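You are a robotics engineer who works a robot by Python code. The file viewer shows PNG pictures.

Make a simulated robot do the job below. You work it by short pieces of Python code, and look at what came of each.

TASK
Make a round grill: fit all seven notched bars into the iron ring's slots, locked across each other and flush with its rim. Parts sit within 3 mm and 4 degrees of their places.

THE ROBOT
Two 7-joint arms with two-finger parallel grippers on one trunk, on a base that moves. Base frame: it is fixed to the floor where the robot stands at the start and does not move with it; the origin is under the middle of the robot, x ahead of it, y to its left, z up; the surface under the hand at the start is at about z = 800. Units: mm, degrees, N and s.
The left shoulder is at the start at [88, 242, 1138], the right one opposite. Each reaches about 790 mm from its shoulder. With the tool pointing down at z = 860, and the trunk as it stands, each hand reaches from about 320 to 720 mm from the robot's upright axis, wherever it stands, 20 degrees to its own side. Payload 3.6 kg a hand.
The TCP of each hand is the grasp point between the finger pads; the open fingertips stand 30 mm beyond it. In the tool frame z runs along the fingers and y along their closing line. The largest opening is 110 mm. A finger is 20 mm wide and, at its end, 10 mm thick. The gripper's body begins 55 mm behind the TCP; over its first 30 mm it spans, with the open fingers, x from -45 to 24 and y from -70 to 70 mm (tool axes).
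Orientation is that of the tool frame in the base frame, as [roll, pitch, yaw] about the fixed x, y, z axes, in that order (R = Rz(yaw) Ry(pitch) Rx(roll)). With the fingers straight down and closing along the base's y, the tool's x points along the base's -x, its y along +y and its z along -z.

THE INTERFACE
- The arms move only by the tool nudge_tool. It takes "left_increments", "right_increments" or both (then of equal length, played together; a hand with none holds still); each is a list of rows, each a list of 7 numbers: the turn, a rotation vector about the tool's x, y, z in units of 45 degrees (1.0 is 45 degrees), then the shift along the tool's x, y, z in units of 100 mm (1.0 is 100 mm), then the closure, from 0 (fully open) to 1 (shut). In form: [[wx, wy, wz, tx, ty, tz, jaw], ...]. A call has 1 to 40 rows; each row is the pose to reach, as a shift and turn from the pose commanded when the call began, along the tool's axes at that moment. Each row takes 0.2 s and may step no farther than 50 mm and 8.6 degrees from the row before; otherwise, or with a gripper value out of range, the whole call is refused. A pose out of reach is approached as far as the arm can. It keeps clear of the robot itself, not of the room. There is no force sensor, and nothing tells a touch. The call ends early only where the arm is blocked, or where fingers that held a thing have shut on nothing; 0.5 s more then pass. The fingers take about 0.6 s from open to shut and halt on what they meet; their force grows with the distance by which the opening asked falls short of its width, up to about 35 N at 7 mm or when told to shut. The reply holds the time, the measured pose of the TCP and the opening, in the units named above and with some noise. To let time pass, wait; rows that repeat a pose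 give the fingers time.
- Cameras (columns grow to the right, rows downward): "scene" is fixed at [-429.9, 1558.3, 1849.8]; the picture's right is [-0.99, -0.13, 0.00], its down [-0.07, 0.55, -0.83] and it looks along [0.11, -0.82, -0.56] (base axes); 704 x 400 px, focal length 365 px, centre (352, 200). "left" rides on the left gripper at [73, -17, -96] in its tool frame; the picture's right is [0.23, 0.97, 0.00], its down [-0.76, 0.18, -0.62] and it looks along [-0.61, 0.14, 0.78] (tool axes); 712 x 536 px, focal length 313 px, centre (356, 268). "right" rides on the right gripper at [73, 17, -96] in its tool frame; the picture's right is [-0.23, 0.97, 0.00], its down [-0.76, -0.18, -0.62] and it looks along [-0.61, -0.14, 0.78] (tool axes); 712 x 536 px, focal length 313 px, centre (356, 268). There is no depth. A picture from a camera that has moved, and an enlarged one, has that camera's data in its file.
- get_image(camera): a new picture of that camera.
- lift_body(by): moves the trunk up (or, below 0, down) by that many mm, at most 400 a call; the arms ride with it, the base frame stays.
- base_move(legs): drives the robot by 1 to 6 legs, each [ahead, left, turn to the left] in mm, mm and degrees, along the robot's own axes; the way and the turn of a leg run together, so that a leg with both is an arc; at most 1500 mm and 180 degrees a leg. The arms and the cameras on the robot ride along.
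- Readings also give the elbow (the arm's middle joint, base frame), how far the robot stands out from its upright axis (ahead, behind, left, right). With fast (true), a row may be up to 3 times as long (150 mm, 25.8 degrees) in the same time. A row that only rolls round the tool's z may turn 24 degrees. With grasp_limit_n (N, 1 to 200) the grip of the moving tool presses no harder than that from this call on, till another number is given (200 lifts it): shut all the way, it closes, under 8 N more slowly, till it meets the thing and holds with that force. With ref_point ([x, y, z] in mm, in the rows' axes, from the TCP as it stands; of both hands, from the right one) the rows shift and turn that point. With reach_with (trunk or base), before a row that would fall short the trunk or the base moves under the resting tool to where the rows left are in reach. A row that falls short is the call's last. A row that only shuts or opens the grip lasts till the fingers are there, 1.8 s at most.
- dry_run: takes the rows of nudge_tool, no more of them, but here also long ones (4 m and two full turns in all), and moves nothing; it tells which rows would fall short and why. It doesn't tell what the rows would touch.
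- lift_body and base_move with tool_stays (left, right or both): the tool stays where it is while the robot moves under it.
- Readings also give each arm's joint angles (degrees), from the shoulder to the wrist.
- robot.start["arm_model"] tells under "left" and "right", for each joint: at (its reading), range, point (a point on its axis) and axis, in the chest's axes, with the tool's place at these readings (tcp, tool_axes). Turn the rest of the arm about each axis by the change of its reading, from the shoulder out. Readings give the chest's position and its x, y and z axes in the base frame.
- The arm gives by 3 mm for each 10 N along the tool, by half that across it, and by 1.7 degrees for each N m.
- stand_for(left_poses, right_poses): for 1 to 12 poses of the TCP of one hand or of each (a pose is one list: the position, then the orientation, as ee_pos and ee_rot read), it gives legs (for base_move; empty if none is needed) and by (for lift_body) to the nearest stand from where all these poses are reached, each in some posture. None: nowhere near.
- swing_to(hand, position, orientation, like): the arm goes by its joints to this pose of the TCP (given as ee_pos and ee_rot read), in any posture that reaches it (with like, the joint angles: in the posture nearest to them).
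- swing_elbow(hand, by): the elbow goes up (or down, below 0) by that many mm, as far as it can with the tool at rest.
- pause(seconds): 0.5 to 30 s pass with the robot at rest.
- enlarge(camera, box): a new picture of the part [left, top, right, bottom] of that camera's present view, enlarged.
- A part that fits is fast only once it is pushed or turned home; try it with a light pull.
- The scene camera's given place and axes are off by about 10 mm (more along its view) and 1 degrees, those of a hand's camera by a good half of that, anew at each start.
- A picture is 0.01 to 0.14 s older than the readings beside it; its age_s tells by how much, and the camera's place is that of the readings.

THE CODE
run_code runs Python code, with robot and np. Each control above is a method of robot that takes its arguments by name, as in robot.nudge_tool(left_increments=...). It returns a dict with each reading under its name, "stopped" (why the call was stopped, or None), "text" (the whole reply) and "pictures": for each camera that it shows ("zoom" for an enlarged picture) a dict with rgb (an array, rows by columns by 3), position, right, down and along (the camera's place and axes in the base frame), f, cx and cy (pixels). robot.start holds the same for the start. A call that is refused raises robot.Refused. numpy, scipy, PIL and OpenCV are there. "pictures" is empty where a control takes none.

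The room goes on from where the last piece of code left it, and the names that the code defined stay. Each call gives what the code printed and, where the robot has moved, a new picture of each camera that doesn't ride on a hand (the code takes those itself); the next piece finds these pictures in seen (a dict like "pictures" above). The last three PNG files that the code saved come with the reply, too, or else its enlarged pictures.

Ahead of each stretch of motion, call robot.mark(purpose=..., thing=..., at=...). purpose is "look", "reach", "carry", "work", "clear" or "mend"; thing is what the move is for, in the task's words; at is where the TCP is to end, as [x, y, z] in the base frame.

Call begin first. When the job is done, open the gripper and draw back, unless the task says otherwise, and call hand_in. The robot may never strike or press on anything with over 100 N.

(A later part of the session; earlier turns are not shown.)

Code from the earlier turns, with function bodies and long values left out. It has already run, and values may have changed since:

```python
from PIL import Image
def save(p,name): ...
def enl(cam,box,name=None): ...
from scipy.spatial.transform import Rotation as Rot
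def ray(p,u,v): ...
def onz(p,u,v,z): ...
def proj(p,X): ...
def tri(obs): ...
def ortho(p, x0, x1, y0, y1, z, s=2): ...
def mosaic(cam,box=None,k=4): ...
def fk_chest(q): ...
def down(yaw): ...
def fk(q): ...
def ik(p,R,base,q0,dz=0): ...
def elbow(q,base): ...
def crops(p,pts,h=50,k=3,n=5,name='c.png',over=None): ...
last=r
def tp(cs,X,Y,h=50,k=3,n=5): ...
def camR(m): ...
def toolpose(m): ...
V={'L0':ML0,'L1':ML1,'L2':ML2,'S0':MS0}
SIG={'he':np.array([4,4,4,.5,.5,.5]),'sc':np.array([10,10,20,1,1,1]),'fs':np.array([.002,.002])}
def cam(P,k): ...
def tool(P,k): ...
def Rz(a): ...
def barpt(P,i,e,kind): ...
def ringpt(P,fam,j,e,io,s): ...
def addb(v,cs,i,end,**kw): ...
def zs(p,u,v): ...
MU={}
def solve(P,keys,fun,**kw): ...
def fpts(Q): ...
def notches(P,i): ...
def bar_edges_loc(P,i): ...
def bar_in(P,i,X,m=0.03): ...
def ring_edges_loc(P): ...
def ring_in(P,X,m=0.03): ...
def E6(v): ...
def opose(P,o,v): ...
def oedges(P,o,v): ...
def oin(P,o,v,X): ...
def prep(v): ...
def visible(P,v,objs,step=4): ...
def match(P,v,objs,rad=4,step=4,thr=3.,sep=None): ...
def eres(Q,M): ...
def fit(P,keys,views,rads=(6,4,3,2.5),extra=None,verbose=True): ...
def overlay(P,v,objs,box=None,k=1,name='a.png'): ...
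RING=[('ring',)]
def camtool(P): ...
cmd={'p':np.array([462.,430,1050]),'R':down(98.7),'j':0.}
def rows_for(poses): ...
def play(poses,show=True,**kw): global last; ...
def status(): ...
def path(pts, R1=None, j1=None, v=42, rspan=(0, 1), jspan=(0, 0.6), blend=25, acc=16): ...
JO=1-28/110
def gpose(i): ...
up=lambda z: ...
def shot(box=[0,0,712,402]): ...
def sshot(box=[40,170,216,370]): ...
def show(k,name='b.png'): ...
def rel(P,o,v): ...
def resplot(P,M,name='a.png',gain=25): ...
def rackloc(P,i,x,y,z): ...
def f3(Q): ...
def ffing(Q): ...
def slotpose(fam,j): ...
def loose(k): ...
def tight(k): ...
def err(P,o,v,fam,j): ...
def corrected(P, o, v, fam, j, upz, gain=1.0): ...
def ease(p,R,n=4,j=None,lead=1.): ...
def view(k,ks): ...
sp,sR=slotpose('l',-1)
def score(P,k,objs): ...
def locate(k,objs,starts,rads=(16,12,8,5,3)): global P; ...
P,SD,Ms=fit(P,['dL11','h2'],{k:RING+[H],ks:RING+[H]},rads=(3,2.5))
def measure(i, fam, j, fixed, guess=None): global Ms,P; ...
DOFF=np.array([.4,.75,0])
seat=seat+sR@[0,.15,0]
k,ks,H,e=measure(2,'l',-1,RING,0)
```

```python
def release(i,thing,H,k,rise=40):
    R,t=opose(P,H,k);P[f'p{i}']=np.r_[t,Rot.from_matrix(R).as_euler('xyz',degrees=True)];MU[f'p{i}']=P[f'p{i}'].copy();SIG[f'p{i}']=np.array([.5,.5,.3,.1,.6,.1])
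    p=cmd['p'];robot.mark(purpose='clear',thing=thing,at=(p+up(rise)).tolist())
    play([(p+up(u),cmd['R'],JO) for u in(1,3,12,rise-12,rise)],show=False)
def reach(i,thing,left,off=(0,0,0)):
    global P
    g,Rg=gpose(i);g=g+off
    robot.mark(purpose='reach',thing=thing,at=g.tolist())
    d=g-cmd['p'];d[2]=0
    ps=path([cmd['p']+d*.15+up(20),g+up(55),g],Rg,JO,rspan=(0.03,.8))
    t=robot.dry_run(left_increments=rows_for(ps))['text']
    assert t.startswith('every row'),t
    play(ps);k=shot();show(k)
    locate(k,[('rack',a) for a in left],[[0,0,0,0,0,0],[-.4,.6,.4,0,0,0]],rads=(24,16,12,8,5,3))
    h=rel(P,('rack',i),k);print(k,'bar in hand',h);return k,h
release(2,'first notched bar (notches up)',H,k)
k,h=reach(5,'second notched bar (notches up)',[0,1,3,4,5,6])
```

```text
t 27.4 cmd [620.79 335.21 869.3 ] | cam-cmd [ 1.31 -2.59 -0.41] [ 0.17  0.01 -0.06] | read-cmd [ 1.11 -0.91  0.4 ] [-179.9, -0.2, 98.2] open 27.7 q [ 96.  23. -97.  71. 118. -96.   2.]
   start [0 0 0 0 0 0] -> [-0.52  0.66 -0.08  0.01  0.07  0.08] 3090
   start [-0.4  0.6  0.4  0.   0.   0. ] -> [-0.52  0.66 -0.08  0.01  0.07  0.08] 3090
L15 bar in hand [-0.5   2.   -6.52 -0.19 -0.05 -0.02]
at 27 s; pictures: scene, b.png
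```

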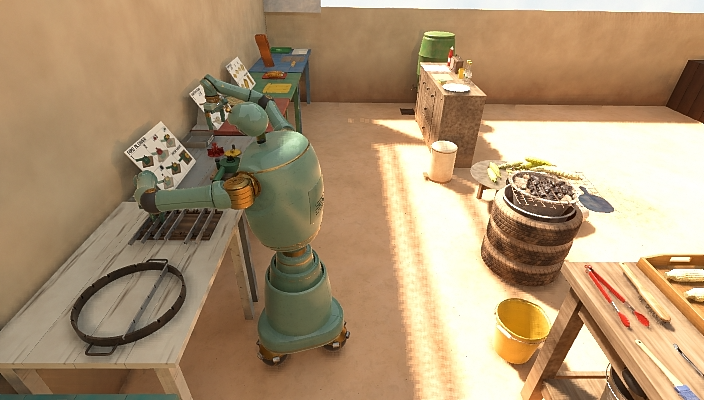

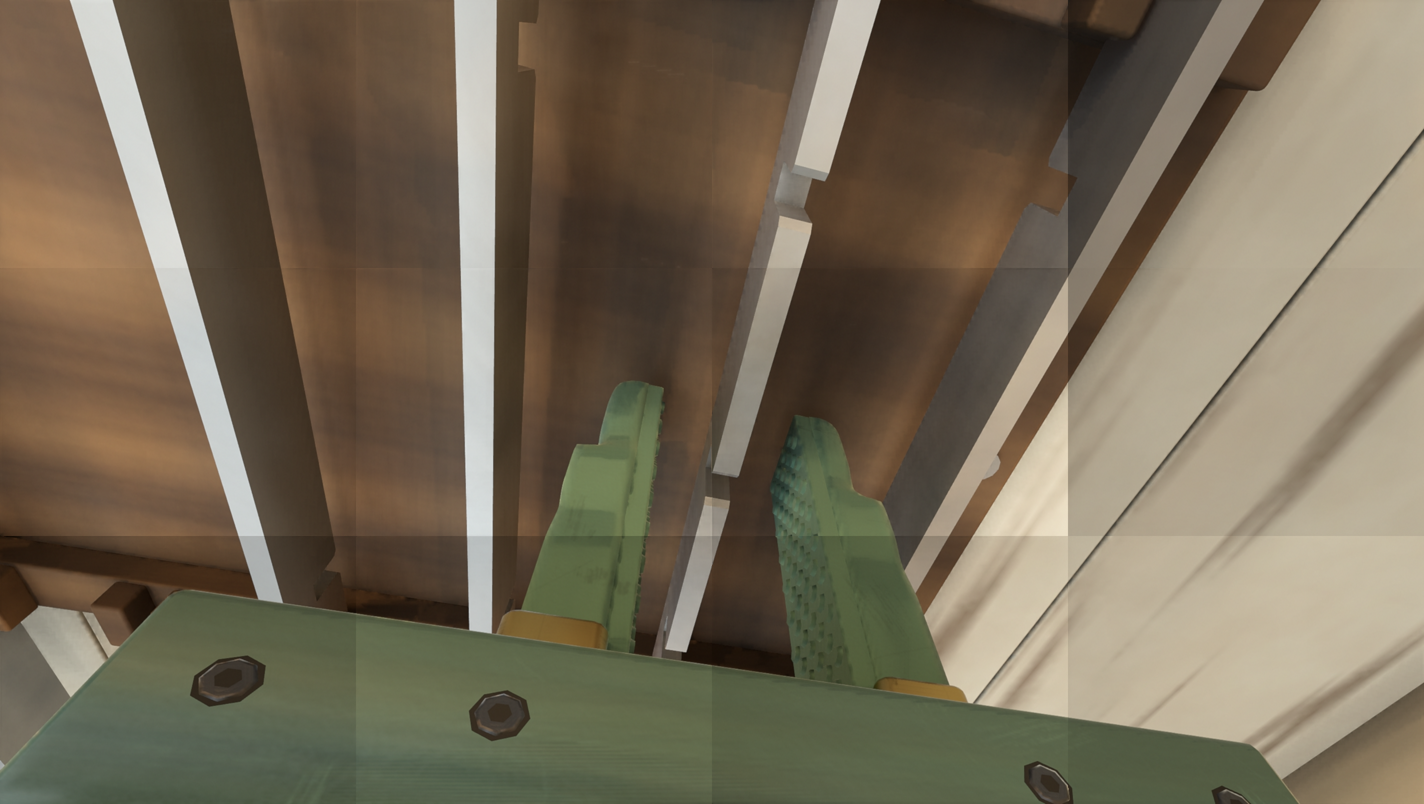

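```python
def grip(i,left,h):
    global P
    play([(cmd['p'],cmd['R'],1.)]*2)
    assert 2<last['left_opening']<7
    k=shot();hk=f'h{i}';oth=[('rack',a) for a in left if a!=i]
    if oth:
        locate(k,oth,[[-.4,.6,.2,0,0,0],[0,0,0,0,0,0]],rads=(24,16,12,8,5,3));h=rel(P,('rack',i),k)
    print('  from rack',h)
    P[hk]=np.array([.17,h[1],h[2],h[3],-.02,-.04]);MU[hk]=P[hk].copy();SIG[hk]=np.array([.03,1,1,.1,.1,.03])
    P,SD,M=fit(P,[hk],{k:[('held',i,hk,k)]},rads=(12,8,5,3));print('  held',P[hk])
    P[hk][3]=h[3];MU[hk]=P[hk].copy();SIG[hk]=np.array([.05,.5,.5,.15,.1,.05])
def hover_path(tgt,R1,u,lift=62):
    ps=path([cmd['p']+up(lift),tgt+up(72),tgt+up(u+4)],R1,rspan=(.15,.88))
    return ps+[(tgt+up(u+1.2),R1,1.),(tgt+up(u),R1,1.)]
def carry(i,thing,fam,j,off,u=28,dyaw=.1):
    sp,sR=slotpose(fam,j);tgt=sp-sR@P[f'h{i}'][:3]+off;R1=Rz(dyaw)@sR@down(90)
    ps=hover_path(tgt,R1,u)
    t=robot.dry_run(left_increments=rows_for(ps))['text'];assert t.startswith('every row'),t
    robot.mark(purpose='carry',thing=thing,at=tgt.tolist());play(ps);return tgt,R1
ks=sshot();FIX=RING+[('free',2,'p2')]
P,SD,M=fit(P,['p2'],{ks:FIX},rads=(3,2.5));err(P,FIX[1],ks,'l',-1)
grip(5,[0,1,3,4,5,6],h)
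tgt,Rn=carry(5,'second notched bar (notches up)','l',1,np.array([-.8,-1.0,0]))
k,ks,H,e=measure(5,'l',1,FIX)
```

```text
{'S12': (752, 0.08)}
  err (across,along,up | tilt,lean,yaw) [-0.15 -0.2  -0.28  0.02  0.22  0.01]  tab+ [-0.22 -0.2  -0.22]  tab- [-0.17 -0.2  -0.35]
t 28.2 cmd [620.79 335.21 869.3 ] | cam-cmd [ 1.48 -2.52 -0.2 ] [ 0.15  0.05 -0.04] | read-cmd [ 1.21 -0.81  0.6 ] [-179.8, -0.2, 98.2] open 4.8 q [ 96.  23. -97.  71. 118. -96.   2.]
   start [-0.4  0.6  0.2  0.   0.   0. ] -> [-0.61  0.62 -0.17  0.01  0.04  0.06] 2339
   start [0 0 0 0 0 0] -> [-0.61  0.62 -0.17  0.01  0.04  0.06] 2339
  from rack [-0.58  1.98 -6.63 -0.17 -0.07 -0.03]
{'L16': (570, 0.4)}
  held [ 0.11  1.82 -6.12 -0.36  0.03 -0.02]
t 32.1 cmd [512.54 786.68 888.36] | cam-cmd [ 2.43 -1.14 -0.47] [ 0.06  0.07 -0.18] | read-cmd [ 1.26  1.12 -0.36] [-179.8, -0.2, 98.2] open 4.8 q [ 94.  82. -93.  81. 120. -96. -48.]
    [-0.16  1.69 -0.21  0.1  -0.09  0.12] [1985, 767] [0.29, 0.09]
    [-0.16  1.69 -0.21  0.1  -0.09  0.12] [1985, 767] [0.29, 0.09]
  L17 S13 held [ 0.05  1.79 -6.24 -0.29 -0.15 -0.  ] true-cmd [ 2.27  0.55 -0.69] [ 0.16 -0.02 -0.06]
  err (across,along,up | tilt,lean,yaw) [ 1.34 -0.67 27.2  -0.14 -0.19  0.04]  tab+ [ 1.27 -0.7  26.81]  tab- [ 1.48 -0.7  27.6 ]
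at 32 s; pictures: scene, a.png
```

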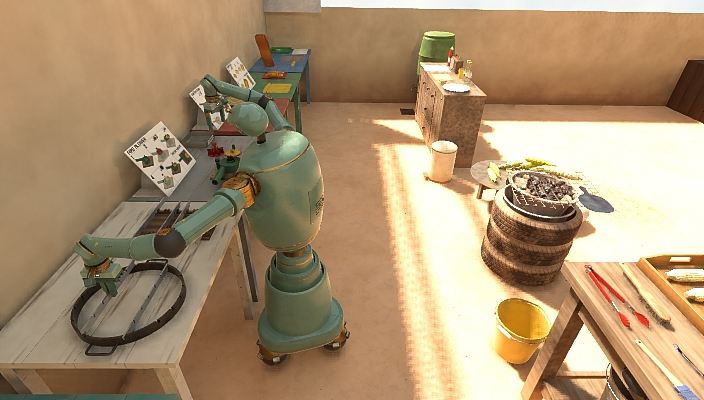

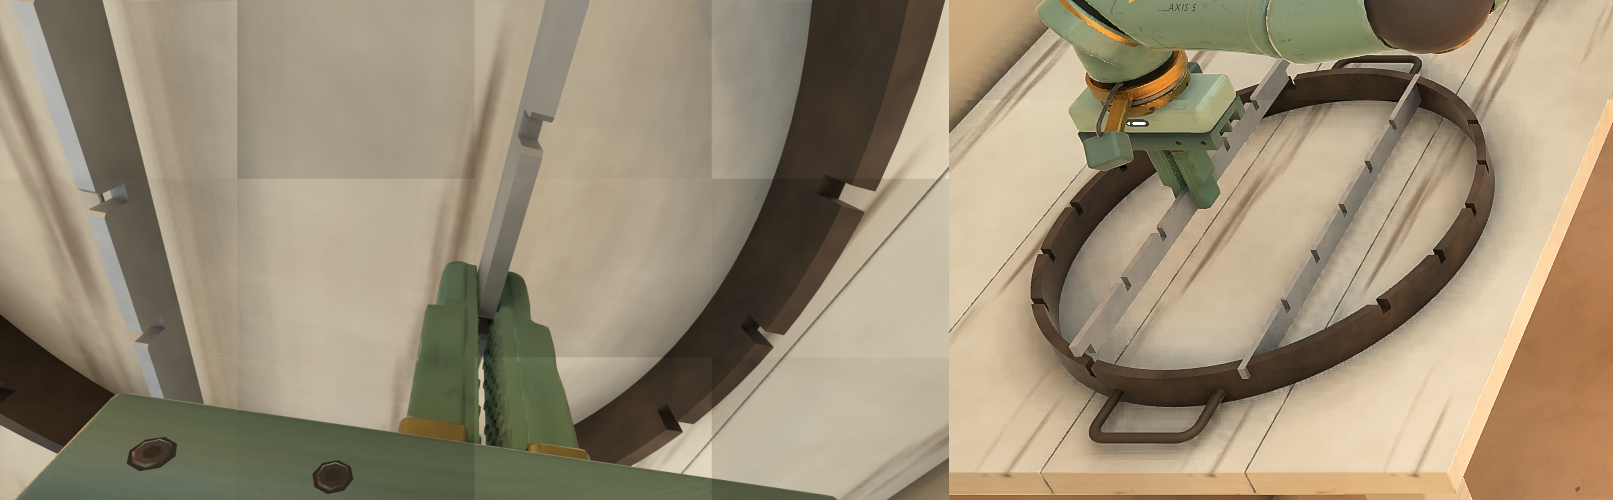

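```python
sp,sR=slotpose('l',1)
p0=cmd['p']-sR@e[:3]
r=play([(p0+up(u),cmd['R'],1.) for u in(26,23,18,14.5,13.5)])
k,ks,H,e=measure(5,'l',1,FIX)
```

```text
t 33.5 cmd [511.13 787.15 874.66] | cam-cmd [ 0.96 -1.25  0.01] [ 0.08  0.08 -0.08] | read-cmd [ 0.37  0.75 -0.26] [-179.9, -0.2, 98.2] open 4.8 q [ 92.  82. -93.  81. 118. -93. -49.]
    [ 0.52  1.7  -1.44  0.06 -0.12  0.01] [1823, 755] [0.33, 0.09]
    [ 0.52  1.7  -1.44  0.06 -0.12  0.01] [1825, 756] [0.33, 0.09]
  L18 S14 held [ 0.06  1.81 -6.17 -0.27 -0.15  0.01] true-cmd [ 1.47  0.45 -1.42] [ 0.14 -0.04 -0.07]
  err (across,along,up | tilt,lean,yaw) [-0.79  0.04 12.83 -0.14 -0.21  0.04]  tab+ [-0.87  0.01 12.43]  tab- [-0.62  0.01 13.24]
at 33 s; pictures: scene, a.png
```

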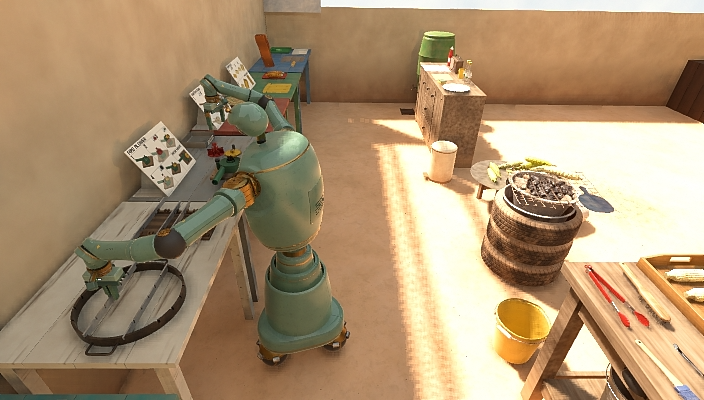

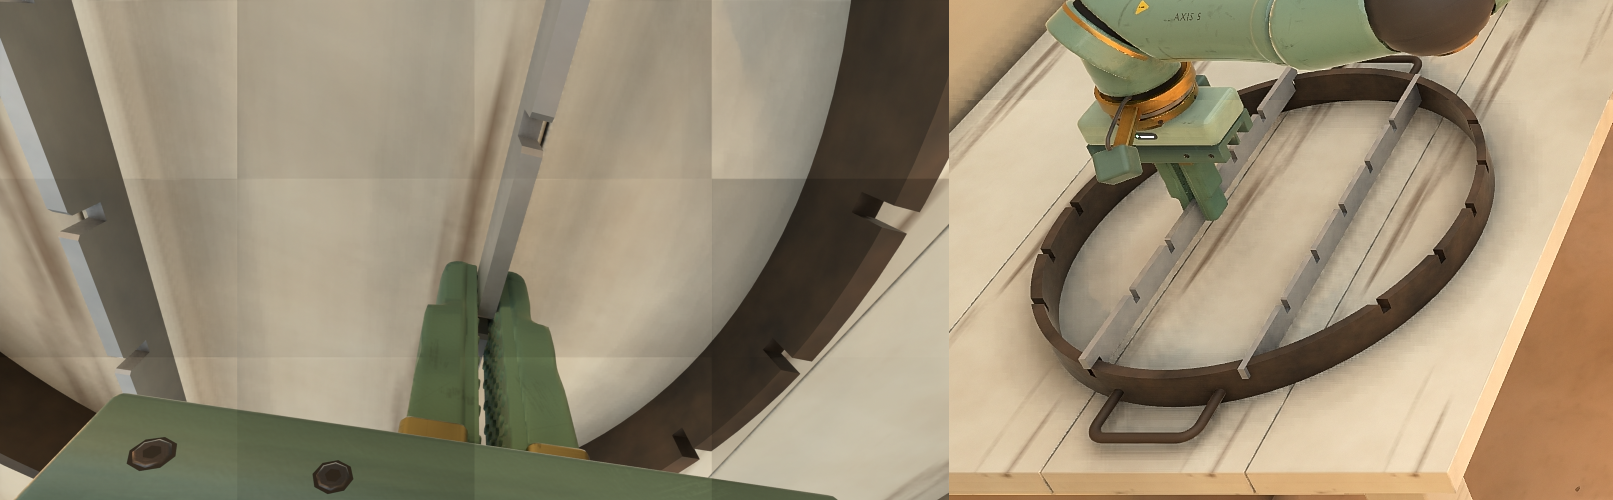

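```python
p0=cmd['p']-sR@e[:3]
r=play([(p0+sR@[a,0,u],cmd['R'],1.) for a,u in[(-.1,12.2),(.2,11),(.6,10),(.1,8.5)]])
k,ks,H,e=measure(5,'l',1,FIX)
```

```text
t 34.4 cmd [512.01 787.24 870.33] | cam-cmd [ 1.57 -0.22 -0.57] [ 0.11  0.04 -0.13] | read-cmd [-0.41 -0.44 -0.23] [-179.8, -0.2, 98.2] open 4.8 q [ 91.  82. -93.  81. 118. -92. -49.]
    [-0.09 -0.23 -0.12  0.02 -0.04  0.05] [1773, 723] [0.36, 0.1]
    [-0.1  -0.23 -0.12  0.02 -0.04  0.05] [1768, 723] [0.36, 0.1]
  L19 S15 held [ 0.09  1.78 -6.24 -0.4  -0.11 -0.01] true-cmd [ 1.48 -0.45 -0.69] [ 0.13  0.   -0.08]
  err (across,along,up | tilt,lean,yaw) [ 0.01 -0.92  9.16 -0.27 -0.12  0.01]  tab+ [ 0.01 -0.98  8.38]  tab- [ 0.05 -0.97  9.93]
at 34 s; pictures: scene, a.png
```

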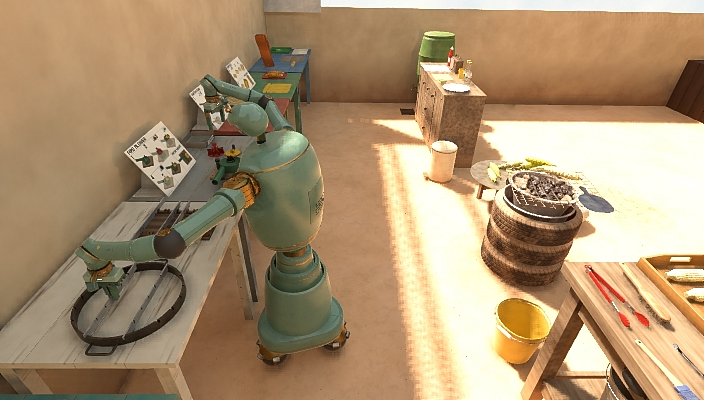

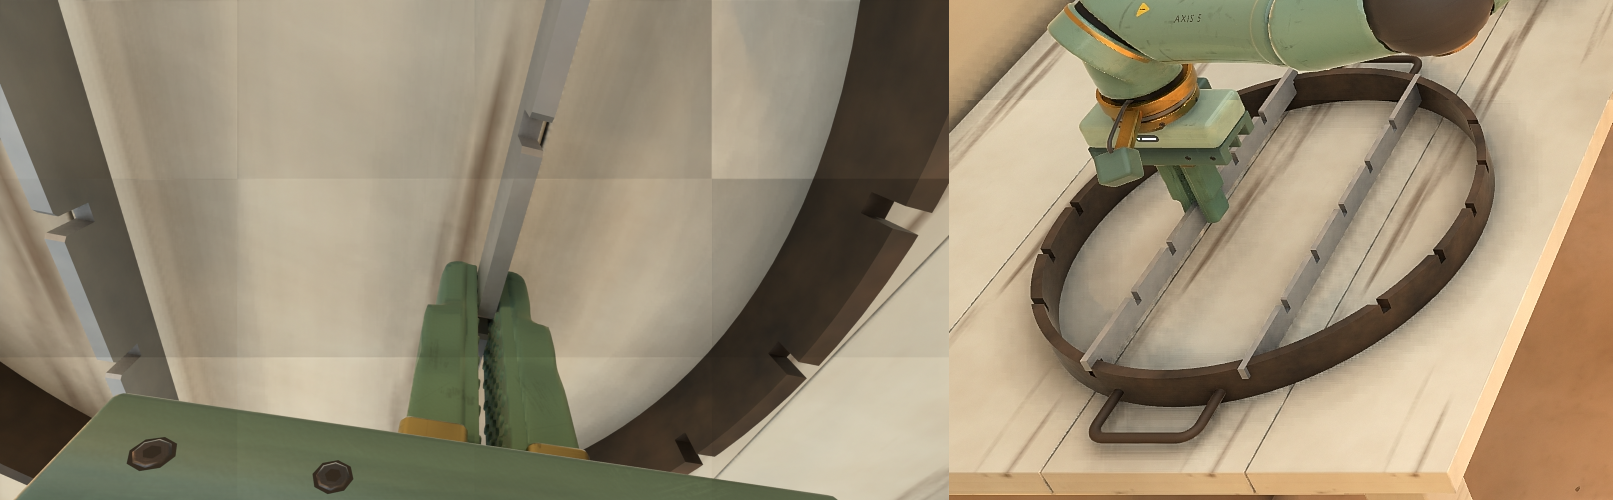

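```python
seat=cmd['p']+sR@[0,.6,0]+up(-e[2]-.7)
robot.mark(purpose='work',thing='second notched bar (notches up)',at=seat.tolist())
r=play([(seat+up(u),cmd['R'],1.) for u in(7,3,-1,-5)])
k,ks,H,e=measure(5,'l',1,FIX,0)
```

```text
t 35.5 cmd [511.93 787.84 855.47] | cam-cmd [ 1.06 -1.42  5.55] [ 0.2  -0.32 -0.05] | read-cmd [ 0.37 -0.04  5.73] [179.7, -0.2, 98.3] open 4.8 q [ 90.  81. -94.  80. 117. -90. -51.]
    [ 0.48  1.29 -0.3   0.02  0.1  -0.02] [1622, 743] [0.42, 0.1]
    [ 0.48  1.29 -0.3   0.02  0.1  -0.02] [1622, 743] [0.42, 0.1]
  L20 S16 held [ 0.09  1.78 -6.25 -0.35 -0.05 -0.06] true-cmd [ 1.54 -0.13  5.25] [ 0.21 -0.23 -0.07]
  err (across,along,up | tilt,lean,yaw) [ 0.13 -0.01  0.23 -0.17 -0.31 -0.03]  tab+ [ 0.3  -0.05 -0.26]  tab- [ 0.09 -0.05  0.72]
at 35 s; pictures: scene, a.png
```

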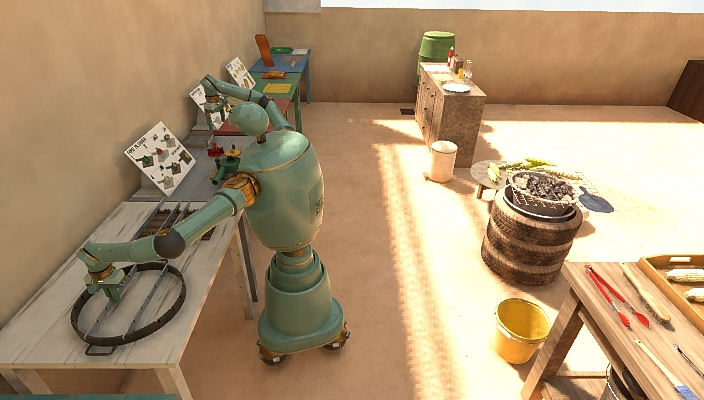

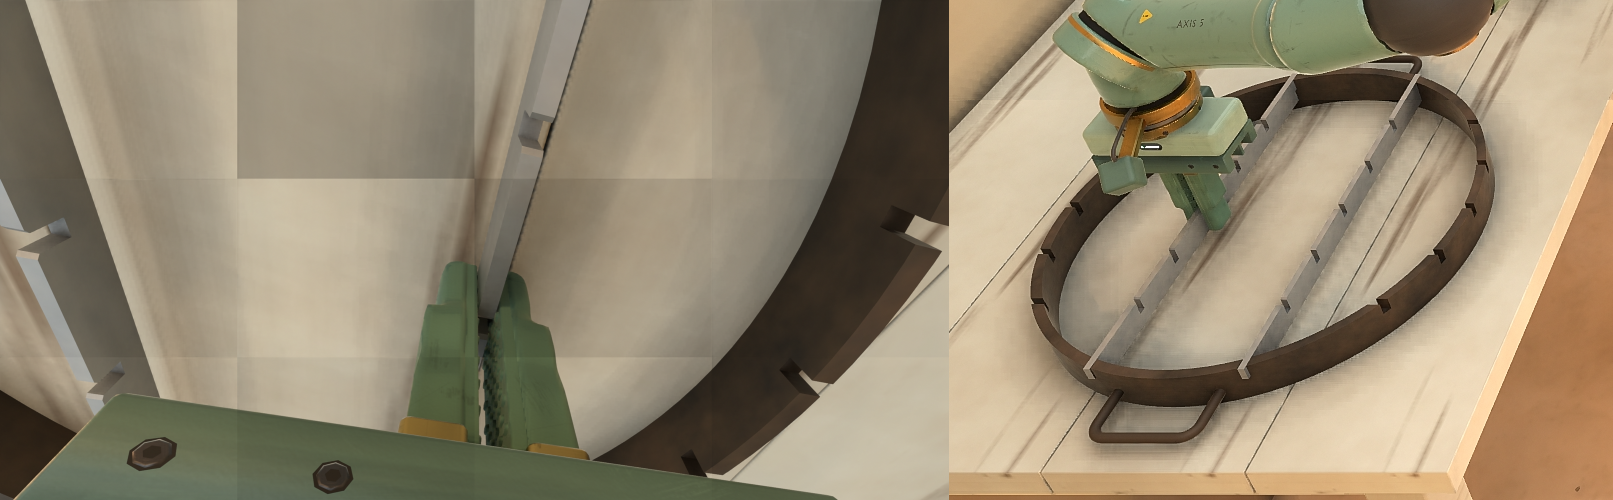

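```python
def release(i,thing,H,k,over=5,rise=40):
    R,t=opose(P,H,k);P[f'p{i}']=np.r_[t,Rot.from_matrix(R).as_euler('xyz',degrees=True)];MU[f'p{i}']=P[f'p{i}'].copy();SIG[f'p{i}']=np.array([.5,.5,.3,.1,.6,.1])
    p=cmd['p']+up(over);robot.mark(purpose='clear',thing=thing,at=(p+up(rise)).tolist())
    play([(p+up(u),cmd['R'],JO) for u in(-over/2,0,10,rise-12,rise)],show=False)
WHERE={2:('l',-1),5:('l',1),6:('u',0),0:('u',1),1:('u',-1),3:('u',2),4:('u',-2)}
def check():
    global P
    ks=sshot();P,SD,M=fit(P,[o[2] for o in FIX[1:]],{ks:FIX},rads=(3,2.5))
    for o in FIX[1:]: print(o[1],end='');err(P,o,ks,*WHERE[o[1]])
    Image.fromarray(V[ks]['rgb'][980:1480,200:864]).resize((1328,1000),Image.BICUBIC).save('c.png')
release(5,'second notched bar (notches up)',H,k)
FIX=FIX+[('free',5,'p5')]
k,h=reach(6,'longest notched cross bar',[0,1,3,4,6],off=[-.6,1.5,0])
check()
```

```text
t 40.2 cmd [665.73 343.22 869.3 ] | cam-cmd [ 0.99 -1.51 -0.09] [-0.15  0.14 -0.02] | read-cmd [ 0.37 -0.52  0.2 ] [-179.8, 0.2, 98.3] open 27.6 q [ 96.  17. -97.  53. 120. -96. -10.]
   start [0 0 0 0 0 0] -> [-0.19  1.4  -0.22  0.02 -0.02  0.1 ] 1792
   start [-0.4  0.6  0.4  0.   0.   0. ] -> [-0.19  1.4  -0.22  0.02 -0.02  0.1 ] 1792
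L21 bar in hand [-0.38 -1.33 -6.7   0.11 -0.14 -0.09]
{'S17': (892, 0.09)}
2  err (across,along,up | tilt,lean,yaw) [-0.15 -0.2  -0.29  0.02  0.22  0.01]  tab+ [-0.22 -0.19 -0.22]  tab- [-0.18 -0.19 -0.35]
5  err (across,along,up | tilt,lean,yaw) [ 0.03  0.11  0.14 -0.07  0.08 -0.09]  tab+ [ 0.26  0.09 -0.07]  tab- [-0.23  0.09  0.35]
at 40 s; pictures: scene, b.png, c.png
```

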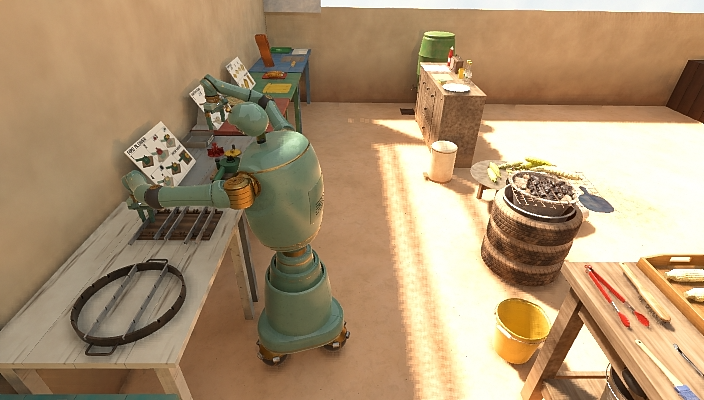

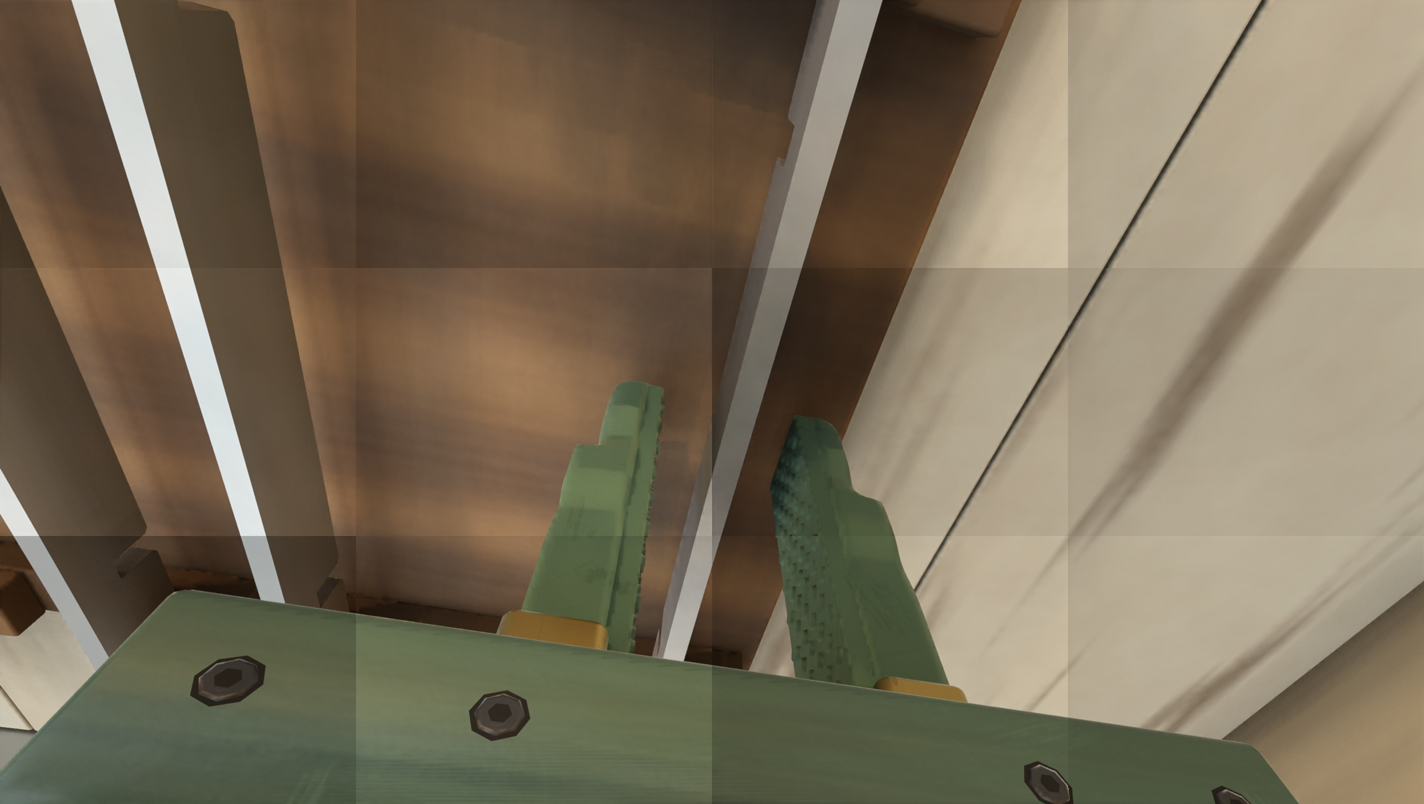

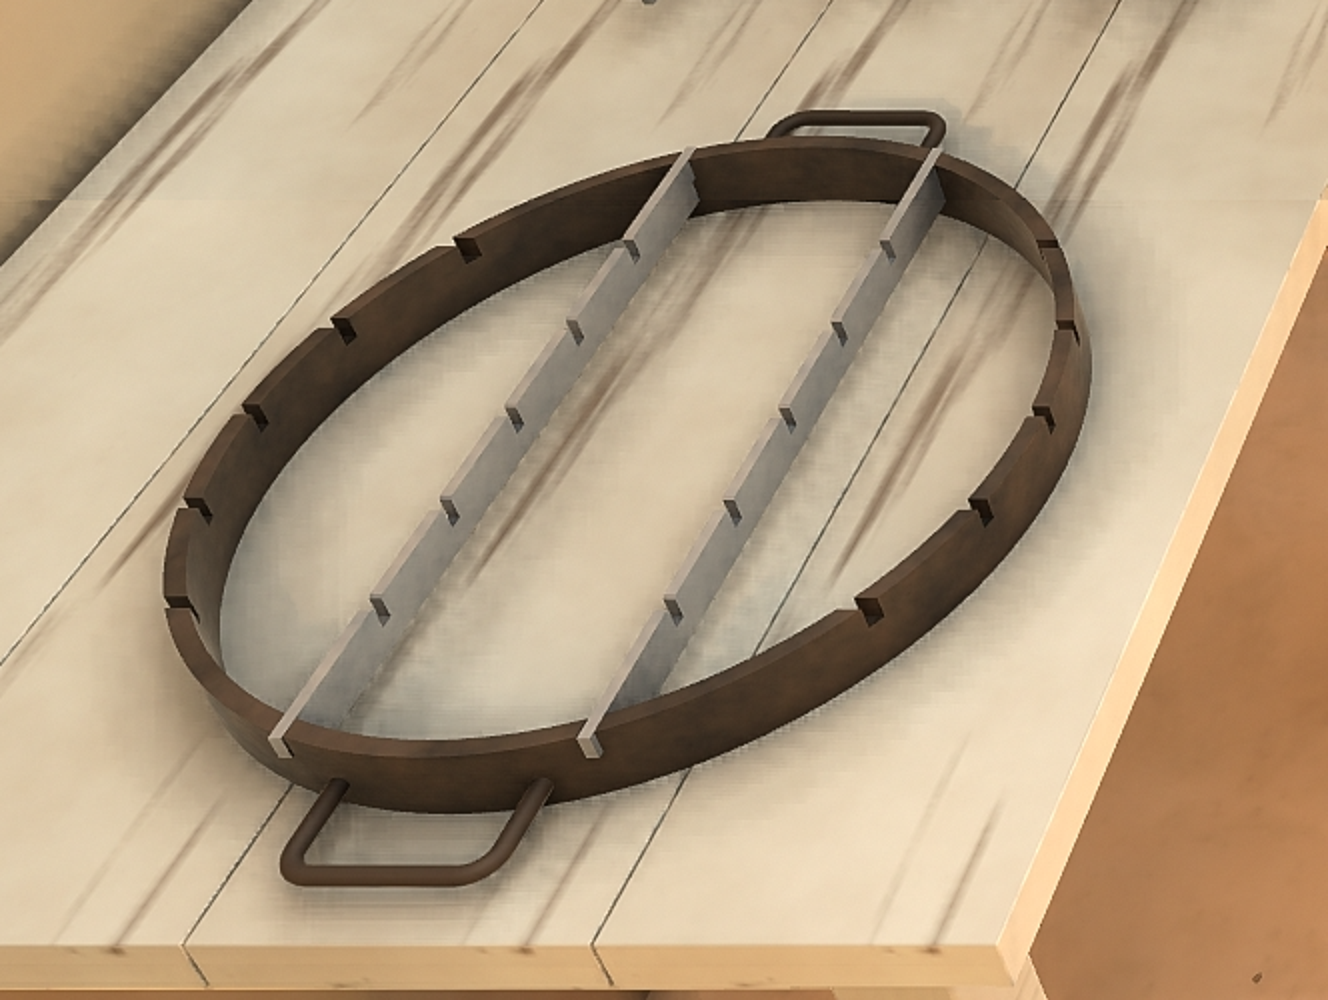

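```python
grip(6,[0,1,3,4,6],h)
tgt,Rn=carry(6,'longest notched cross bar','u',0,np.array([-1.2,-.6,0]),dyaw=0.05)
k,ks,H,e=measure(6,'u',0,FIX)
```

```text
t 41.0 cmd [665.73 343.22 869.3 ] | cam-cmd [ 1.35 -0.31 -0.48] [-0.15  0.13  0.01] | read-cmd [-0.53  1.18 -0.2 ] [-179.8, 0.2, 98.4] open 4.9 q [ 96.  17. -97.  53. 120. -96. -10.]
   start [-0.4  0.6  0.2  0.   0.   0. ] -> [-0.19 -0.73 -0.1   0.5   0.12 -0.35] 811
   start [0 0 0 0 0 0] -> [-0.38  0.84  0.06  0.07 -0.02  0.01] 882
  from rack [-0.64 -1.96 -6.59  0.07 -0.11 -0.02]
{'L22': (507, 0.09)}
  held [ 0.19 -2.03 -6.74  0.12 -0.09 -0.05]
t 45.5 cmd [450.62 779.9  888.98] | cam-cmd [ 1.23 -0.96 -0.54] [0.02 0.06 0.13] | read-cmd [-0.12 -0.4  -0.08] [-179.9, -0.1, -171.6] open 4.9 q [ 108.   94. -107.   97.  117.  -96.   47.]
    [-0.29  0.39 -0.11 -0.05  0.03 -0.01] [2703, 758] [0.5, 0.1]
    [-0.29  0.39 -0.11 -0.05  0.03 -0.01] [2702, 758] [0.51, 0.1]
  L23 S18 held [ 0.16 -2.04 -6.55  0.11 -0.07 -0.07] true-cmd [ 0.94 -0.57 -0.65] [-0.03  0.09  0.12]
  err (across,along,up | tilt,lean,yaw) [-1.15  0.42 27.53  0.21 -0.06  0.1 ]  tab+ [-1.43  0.46 28.15]  tab- [-0.85  0.47 26.9 ]
at 45 s; pictures: scene, a.png
```

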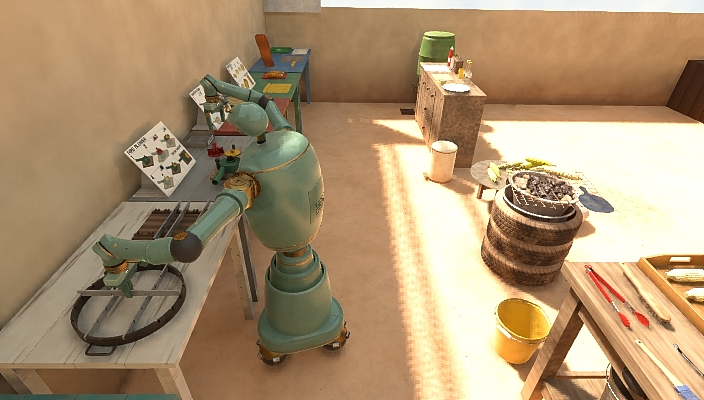

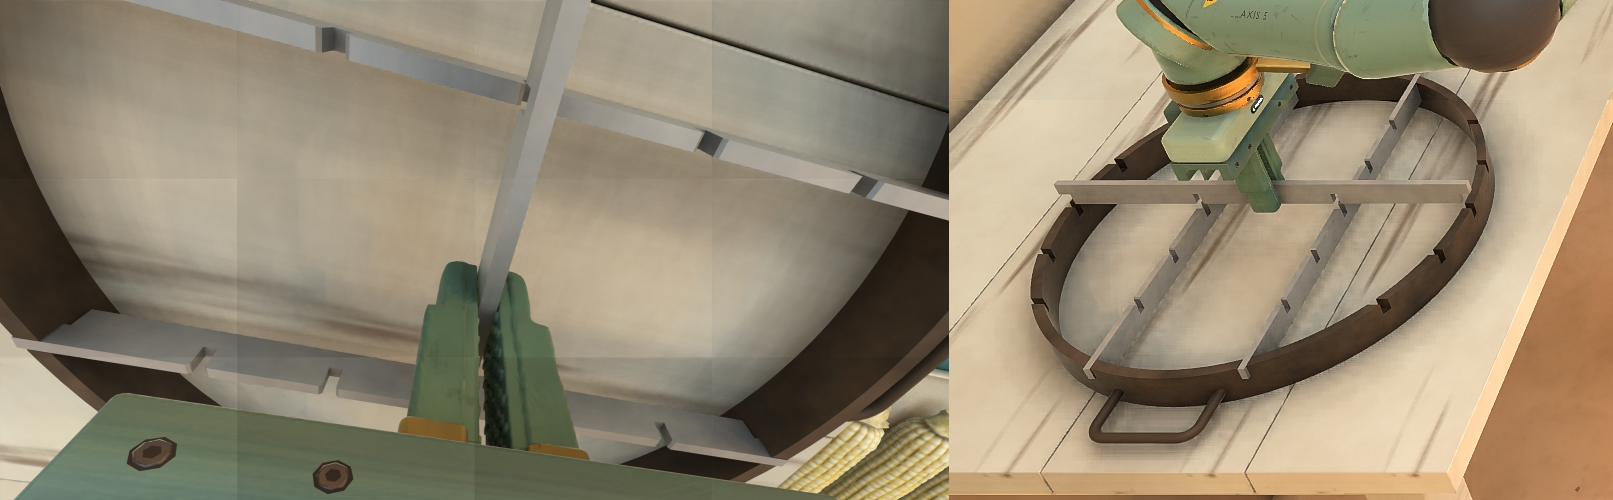

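```python
def refine(k,ks,H,fam,j):
    global P,Ms
    P,SD,Ms=fit(P,['d'+k,H[2]]+[o[2] for o in FIX[1:]],{k:FIX+[H],ks:FIX+[H]},rads=(6,4,2.5))
    for o in FIX[1:]: print(o[1],end='');err(P,o,ks,*WHERE[o[1]])
    print('held',P[H[2]]);return err(P,H,k,fam,j)
e=refine(k,ks,H,'u',0)
sp,sR=slotpose('u',0)
p0=cmd['p']-sR@(e[:3]*[.85,.8,1])
r=play([(p0+up(u),cmd['R'],1.) for u in(26,23,18,15,14)])
k,ks,H,e=measure(6,'u',0,FIX)
```

```text
{'L23': (3405, 0.3), 'S18': (790, 0.15)}
2  err (across,along,up | tilt,lean,yaw) [-0.73  0.15 -0.11  0.1  -0.04  0.02]  tab+ [-0.77  0.17  0.19]  tab- [-0.67  0.17 -0.4 ]
5  err (across,along,up | tilt,lean,yaw) [-0.25  0.28  0.22 -0.11  0.22 -0.04]  tab+ [-0.18  0.26 -0.09]  tab- [-0.41  0.26  0.54]
held [ 0.14 -2.03 -6.4   0.15 -0.08 -0.06]
  err (across,along,up | tilt,lean,yaw) [-0.73  1.02 27.94  0.18  0.02  0.1 ]  tab+ [-1.05  1.06 28.5 ]  tab- [-0.42  1.06 27.38]
t 46.7 cmd [451.34 780.63 875.04] | cam-cmd [ 1.03 -0.17 -0.48] [0.06 0.06 0.09] | read-cmd [ 1.06  1.17 -0.54] [-179.9, -0.1, -171.6] open 4.9 q [ 106.   93. -108.   96.  116.  -92.   45.]
    [-0.27  0.45  0.17 -0.14 -0.1   0.02] [2444, 667] [0.39, 0.15]
    [-0.27  0.45  0.17 -0.14 -0.1   0.02] [2442, 667] [0.39, 0.15]
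  L24 S19 held [ 0.21 -2.06 -6.87  0.02 -0.05 -0.08] true-cmd [ 0.76  0.28 -0.31] [-0.08 -0.03  0.11]
  err (across,along,up | tilt,lean,yaw) [ 0.38 -0.36 13.62  0.    0.03  0.08]  tab+ [ 0.13 -0.36 13.63]  tab- [ 0.61 -0.36 13.61]
at 47 s; pictures: scene, a.png
```

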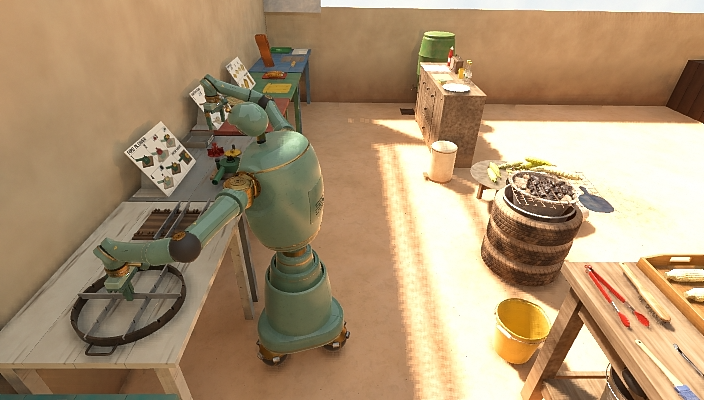

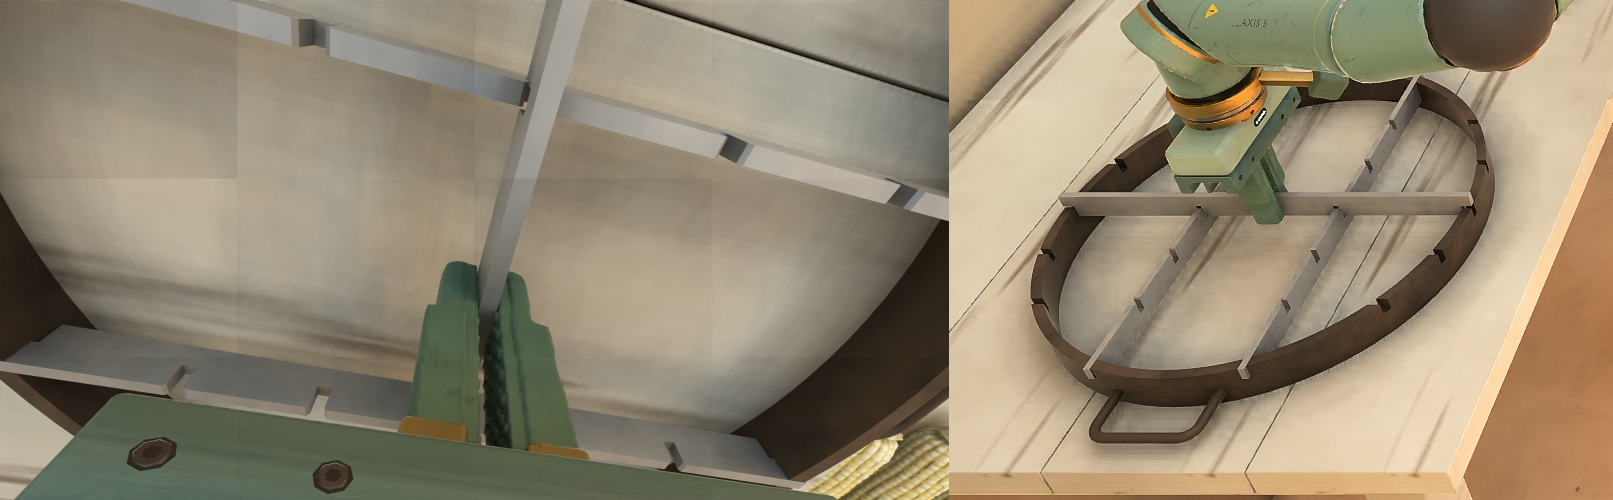

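```python
resplot(P,Ms[0],'b.png')
for a in('p2','p5'): P[a]=MU[a].copy()
P,SD,M=fit(P,['p2','p5'],{'S17':FIX},rads=(3,2.5))
for o in FIX[1:]: err(P,o,ks,*WHERE[o[1]])
Q=dict(P);R_,t_=opose(P,H,k);Q['tmp']=np.r_[t_,Rot.from_matrix(R_).as_euler('xyz',degrees=True)];MU['tmp']=Q['tmp'].copy();SIG['tmp']=np.array([1,1,.3,.2,.2,.2])
Q,SD,M=fit(Q,['tmp'],{ks:FIX+[('free',6,'tmp')]},rads=(3,2.5));err(Q,('free',6,'tmp'),ks,'u',0)
Q,SD,M=fit(P,['d'+k],{k:FIX[1:]+[H]},rads=(10,6,4,3,2.5));err(Q,H,k,'u',0)
_=overlay(Q,k,FIX+[H],box=[0,0,2848,1500],k=.6,name='c.png')
M=match(Q,k,FIX+[H],8);resplot(Q,M,'a.png',gain=10)
```

```text
{'S17': (892, 0.09)}
  err (across,along,up | tilt,lean,yaw) [-0.15 -0.2  -0.29  0.02  0.22  0.01]  tab+ [-0.22 -0.19 -0.22]  tab- [-0.18 -0.19 -0.35]
  err (across,along,up | tilt,lean,yaw) [ 0.03  0.11  0.14 -0.07  0.08 -0.09]  tab+ [ 0.26  0.09 -0.07]  tab- [-0.23  0.09  0.35]
{'S19': (704, 0.09)}
  err (across,along,up | tilt,lean,yaw) [ 0.25 -0.31 13.62  0.01  0.03  0.09]  tab+ [-0.01 -0.31 13.66]  tab- [ 0.51 -0.31 13.59]
{'L24': (2270, 0.52)}
  err (across,along,up | tilt,lean,yaw) [-0.02 -0.95 13.3   0.07 -0.02  0.08]  tab+ [-0.27 -0.93 13.53]  tab- [ 0.24 -0.93 13.08]
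at 47 s; pictures: b.png, c.png, a.png
```

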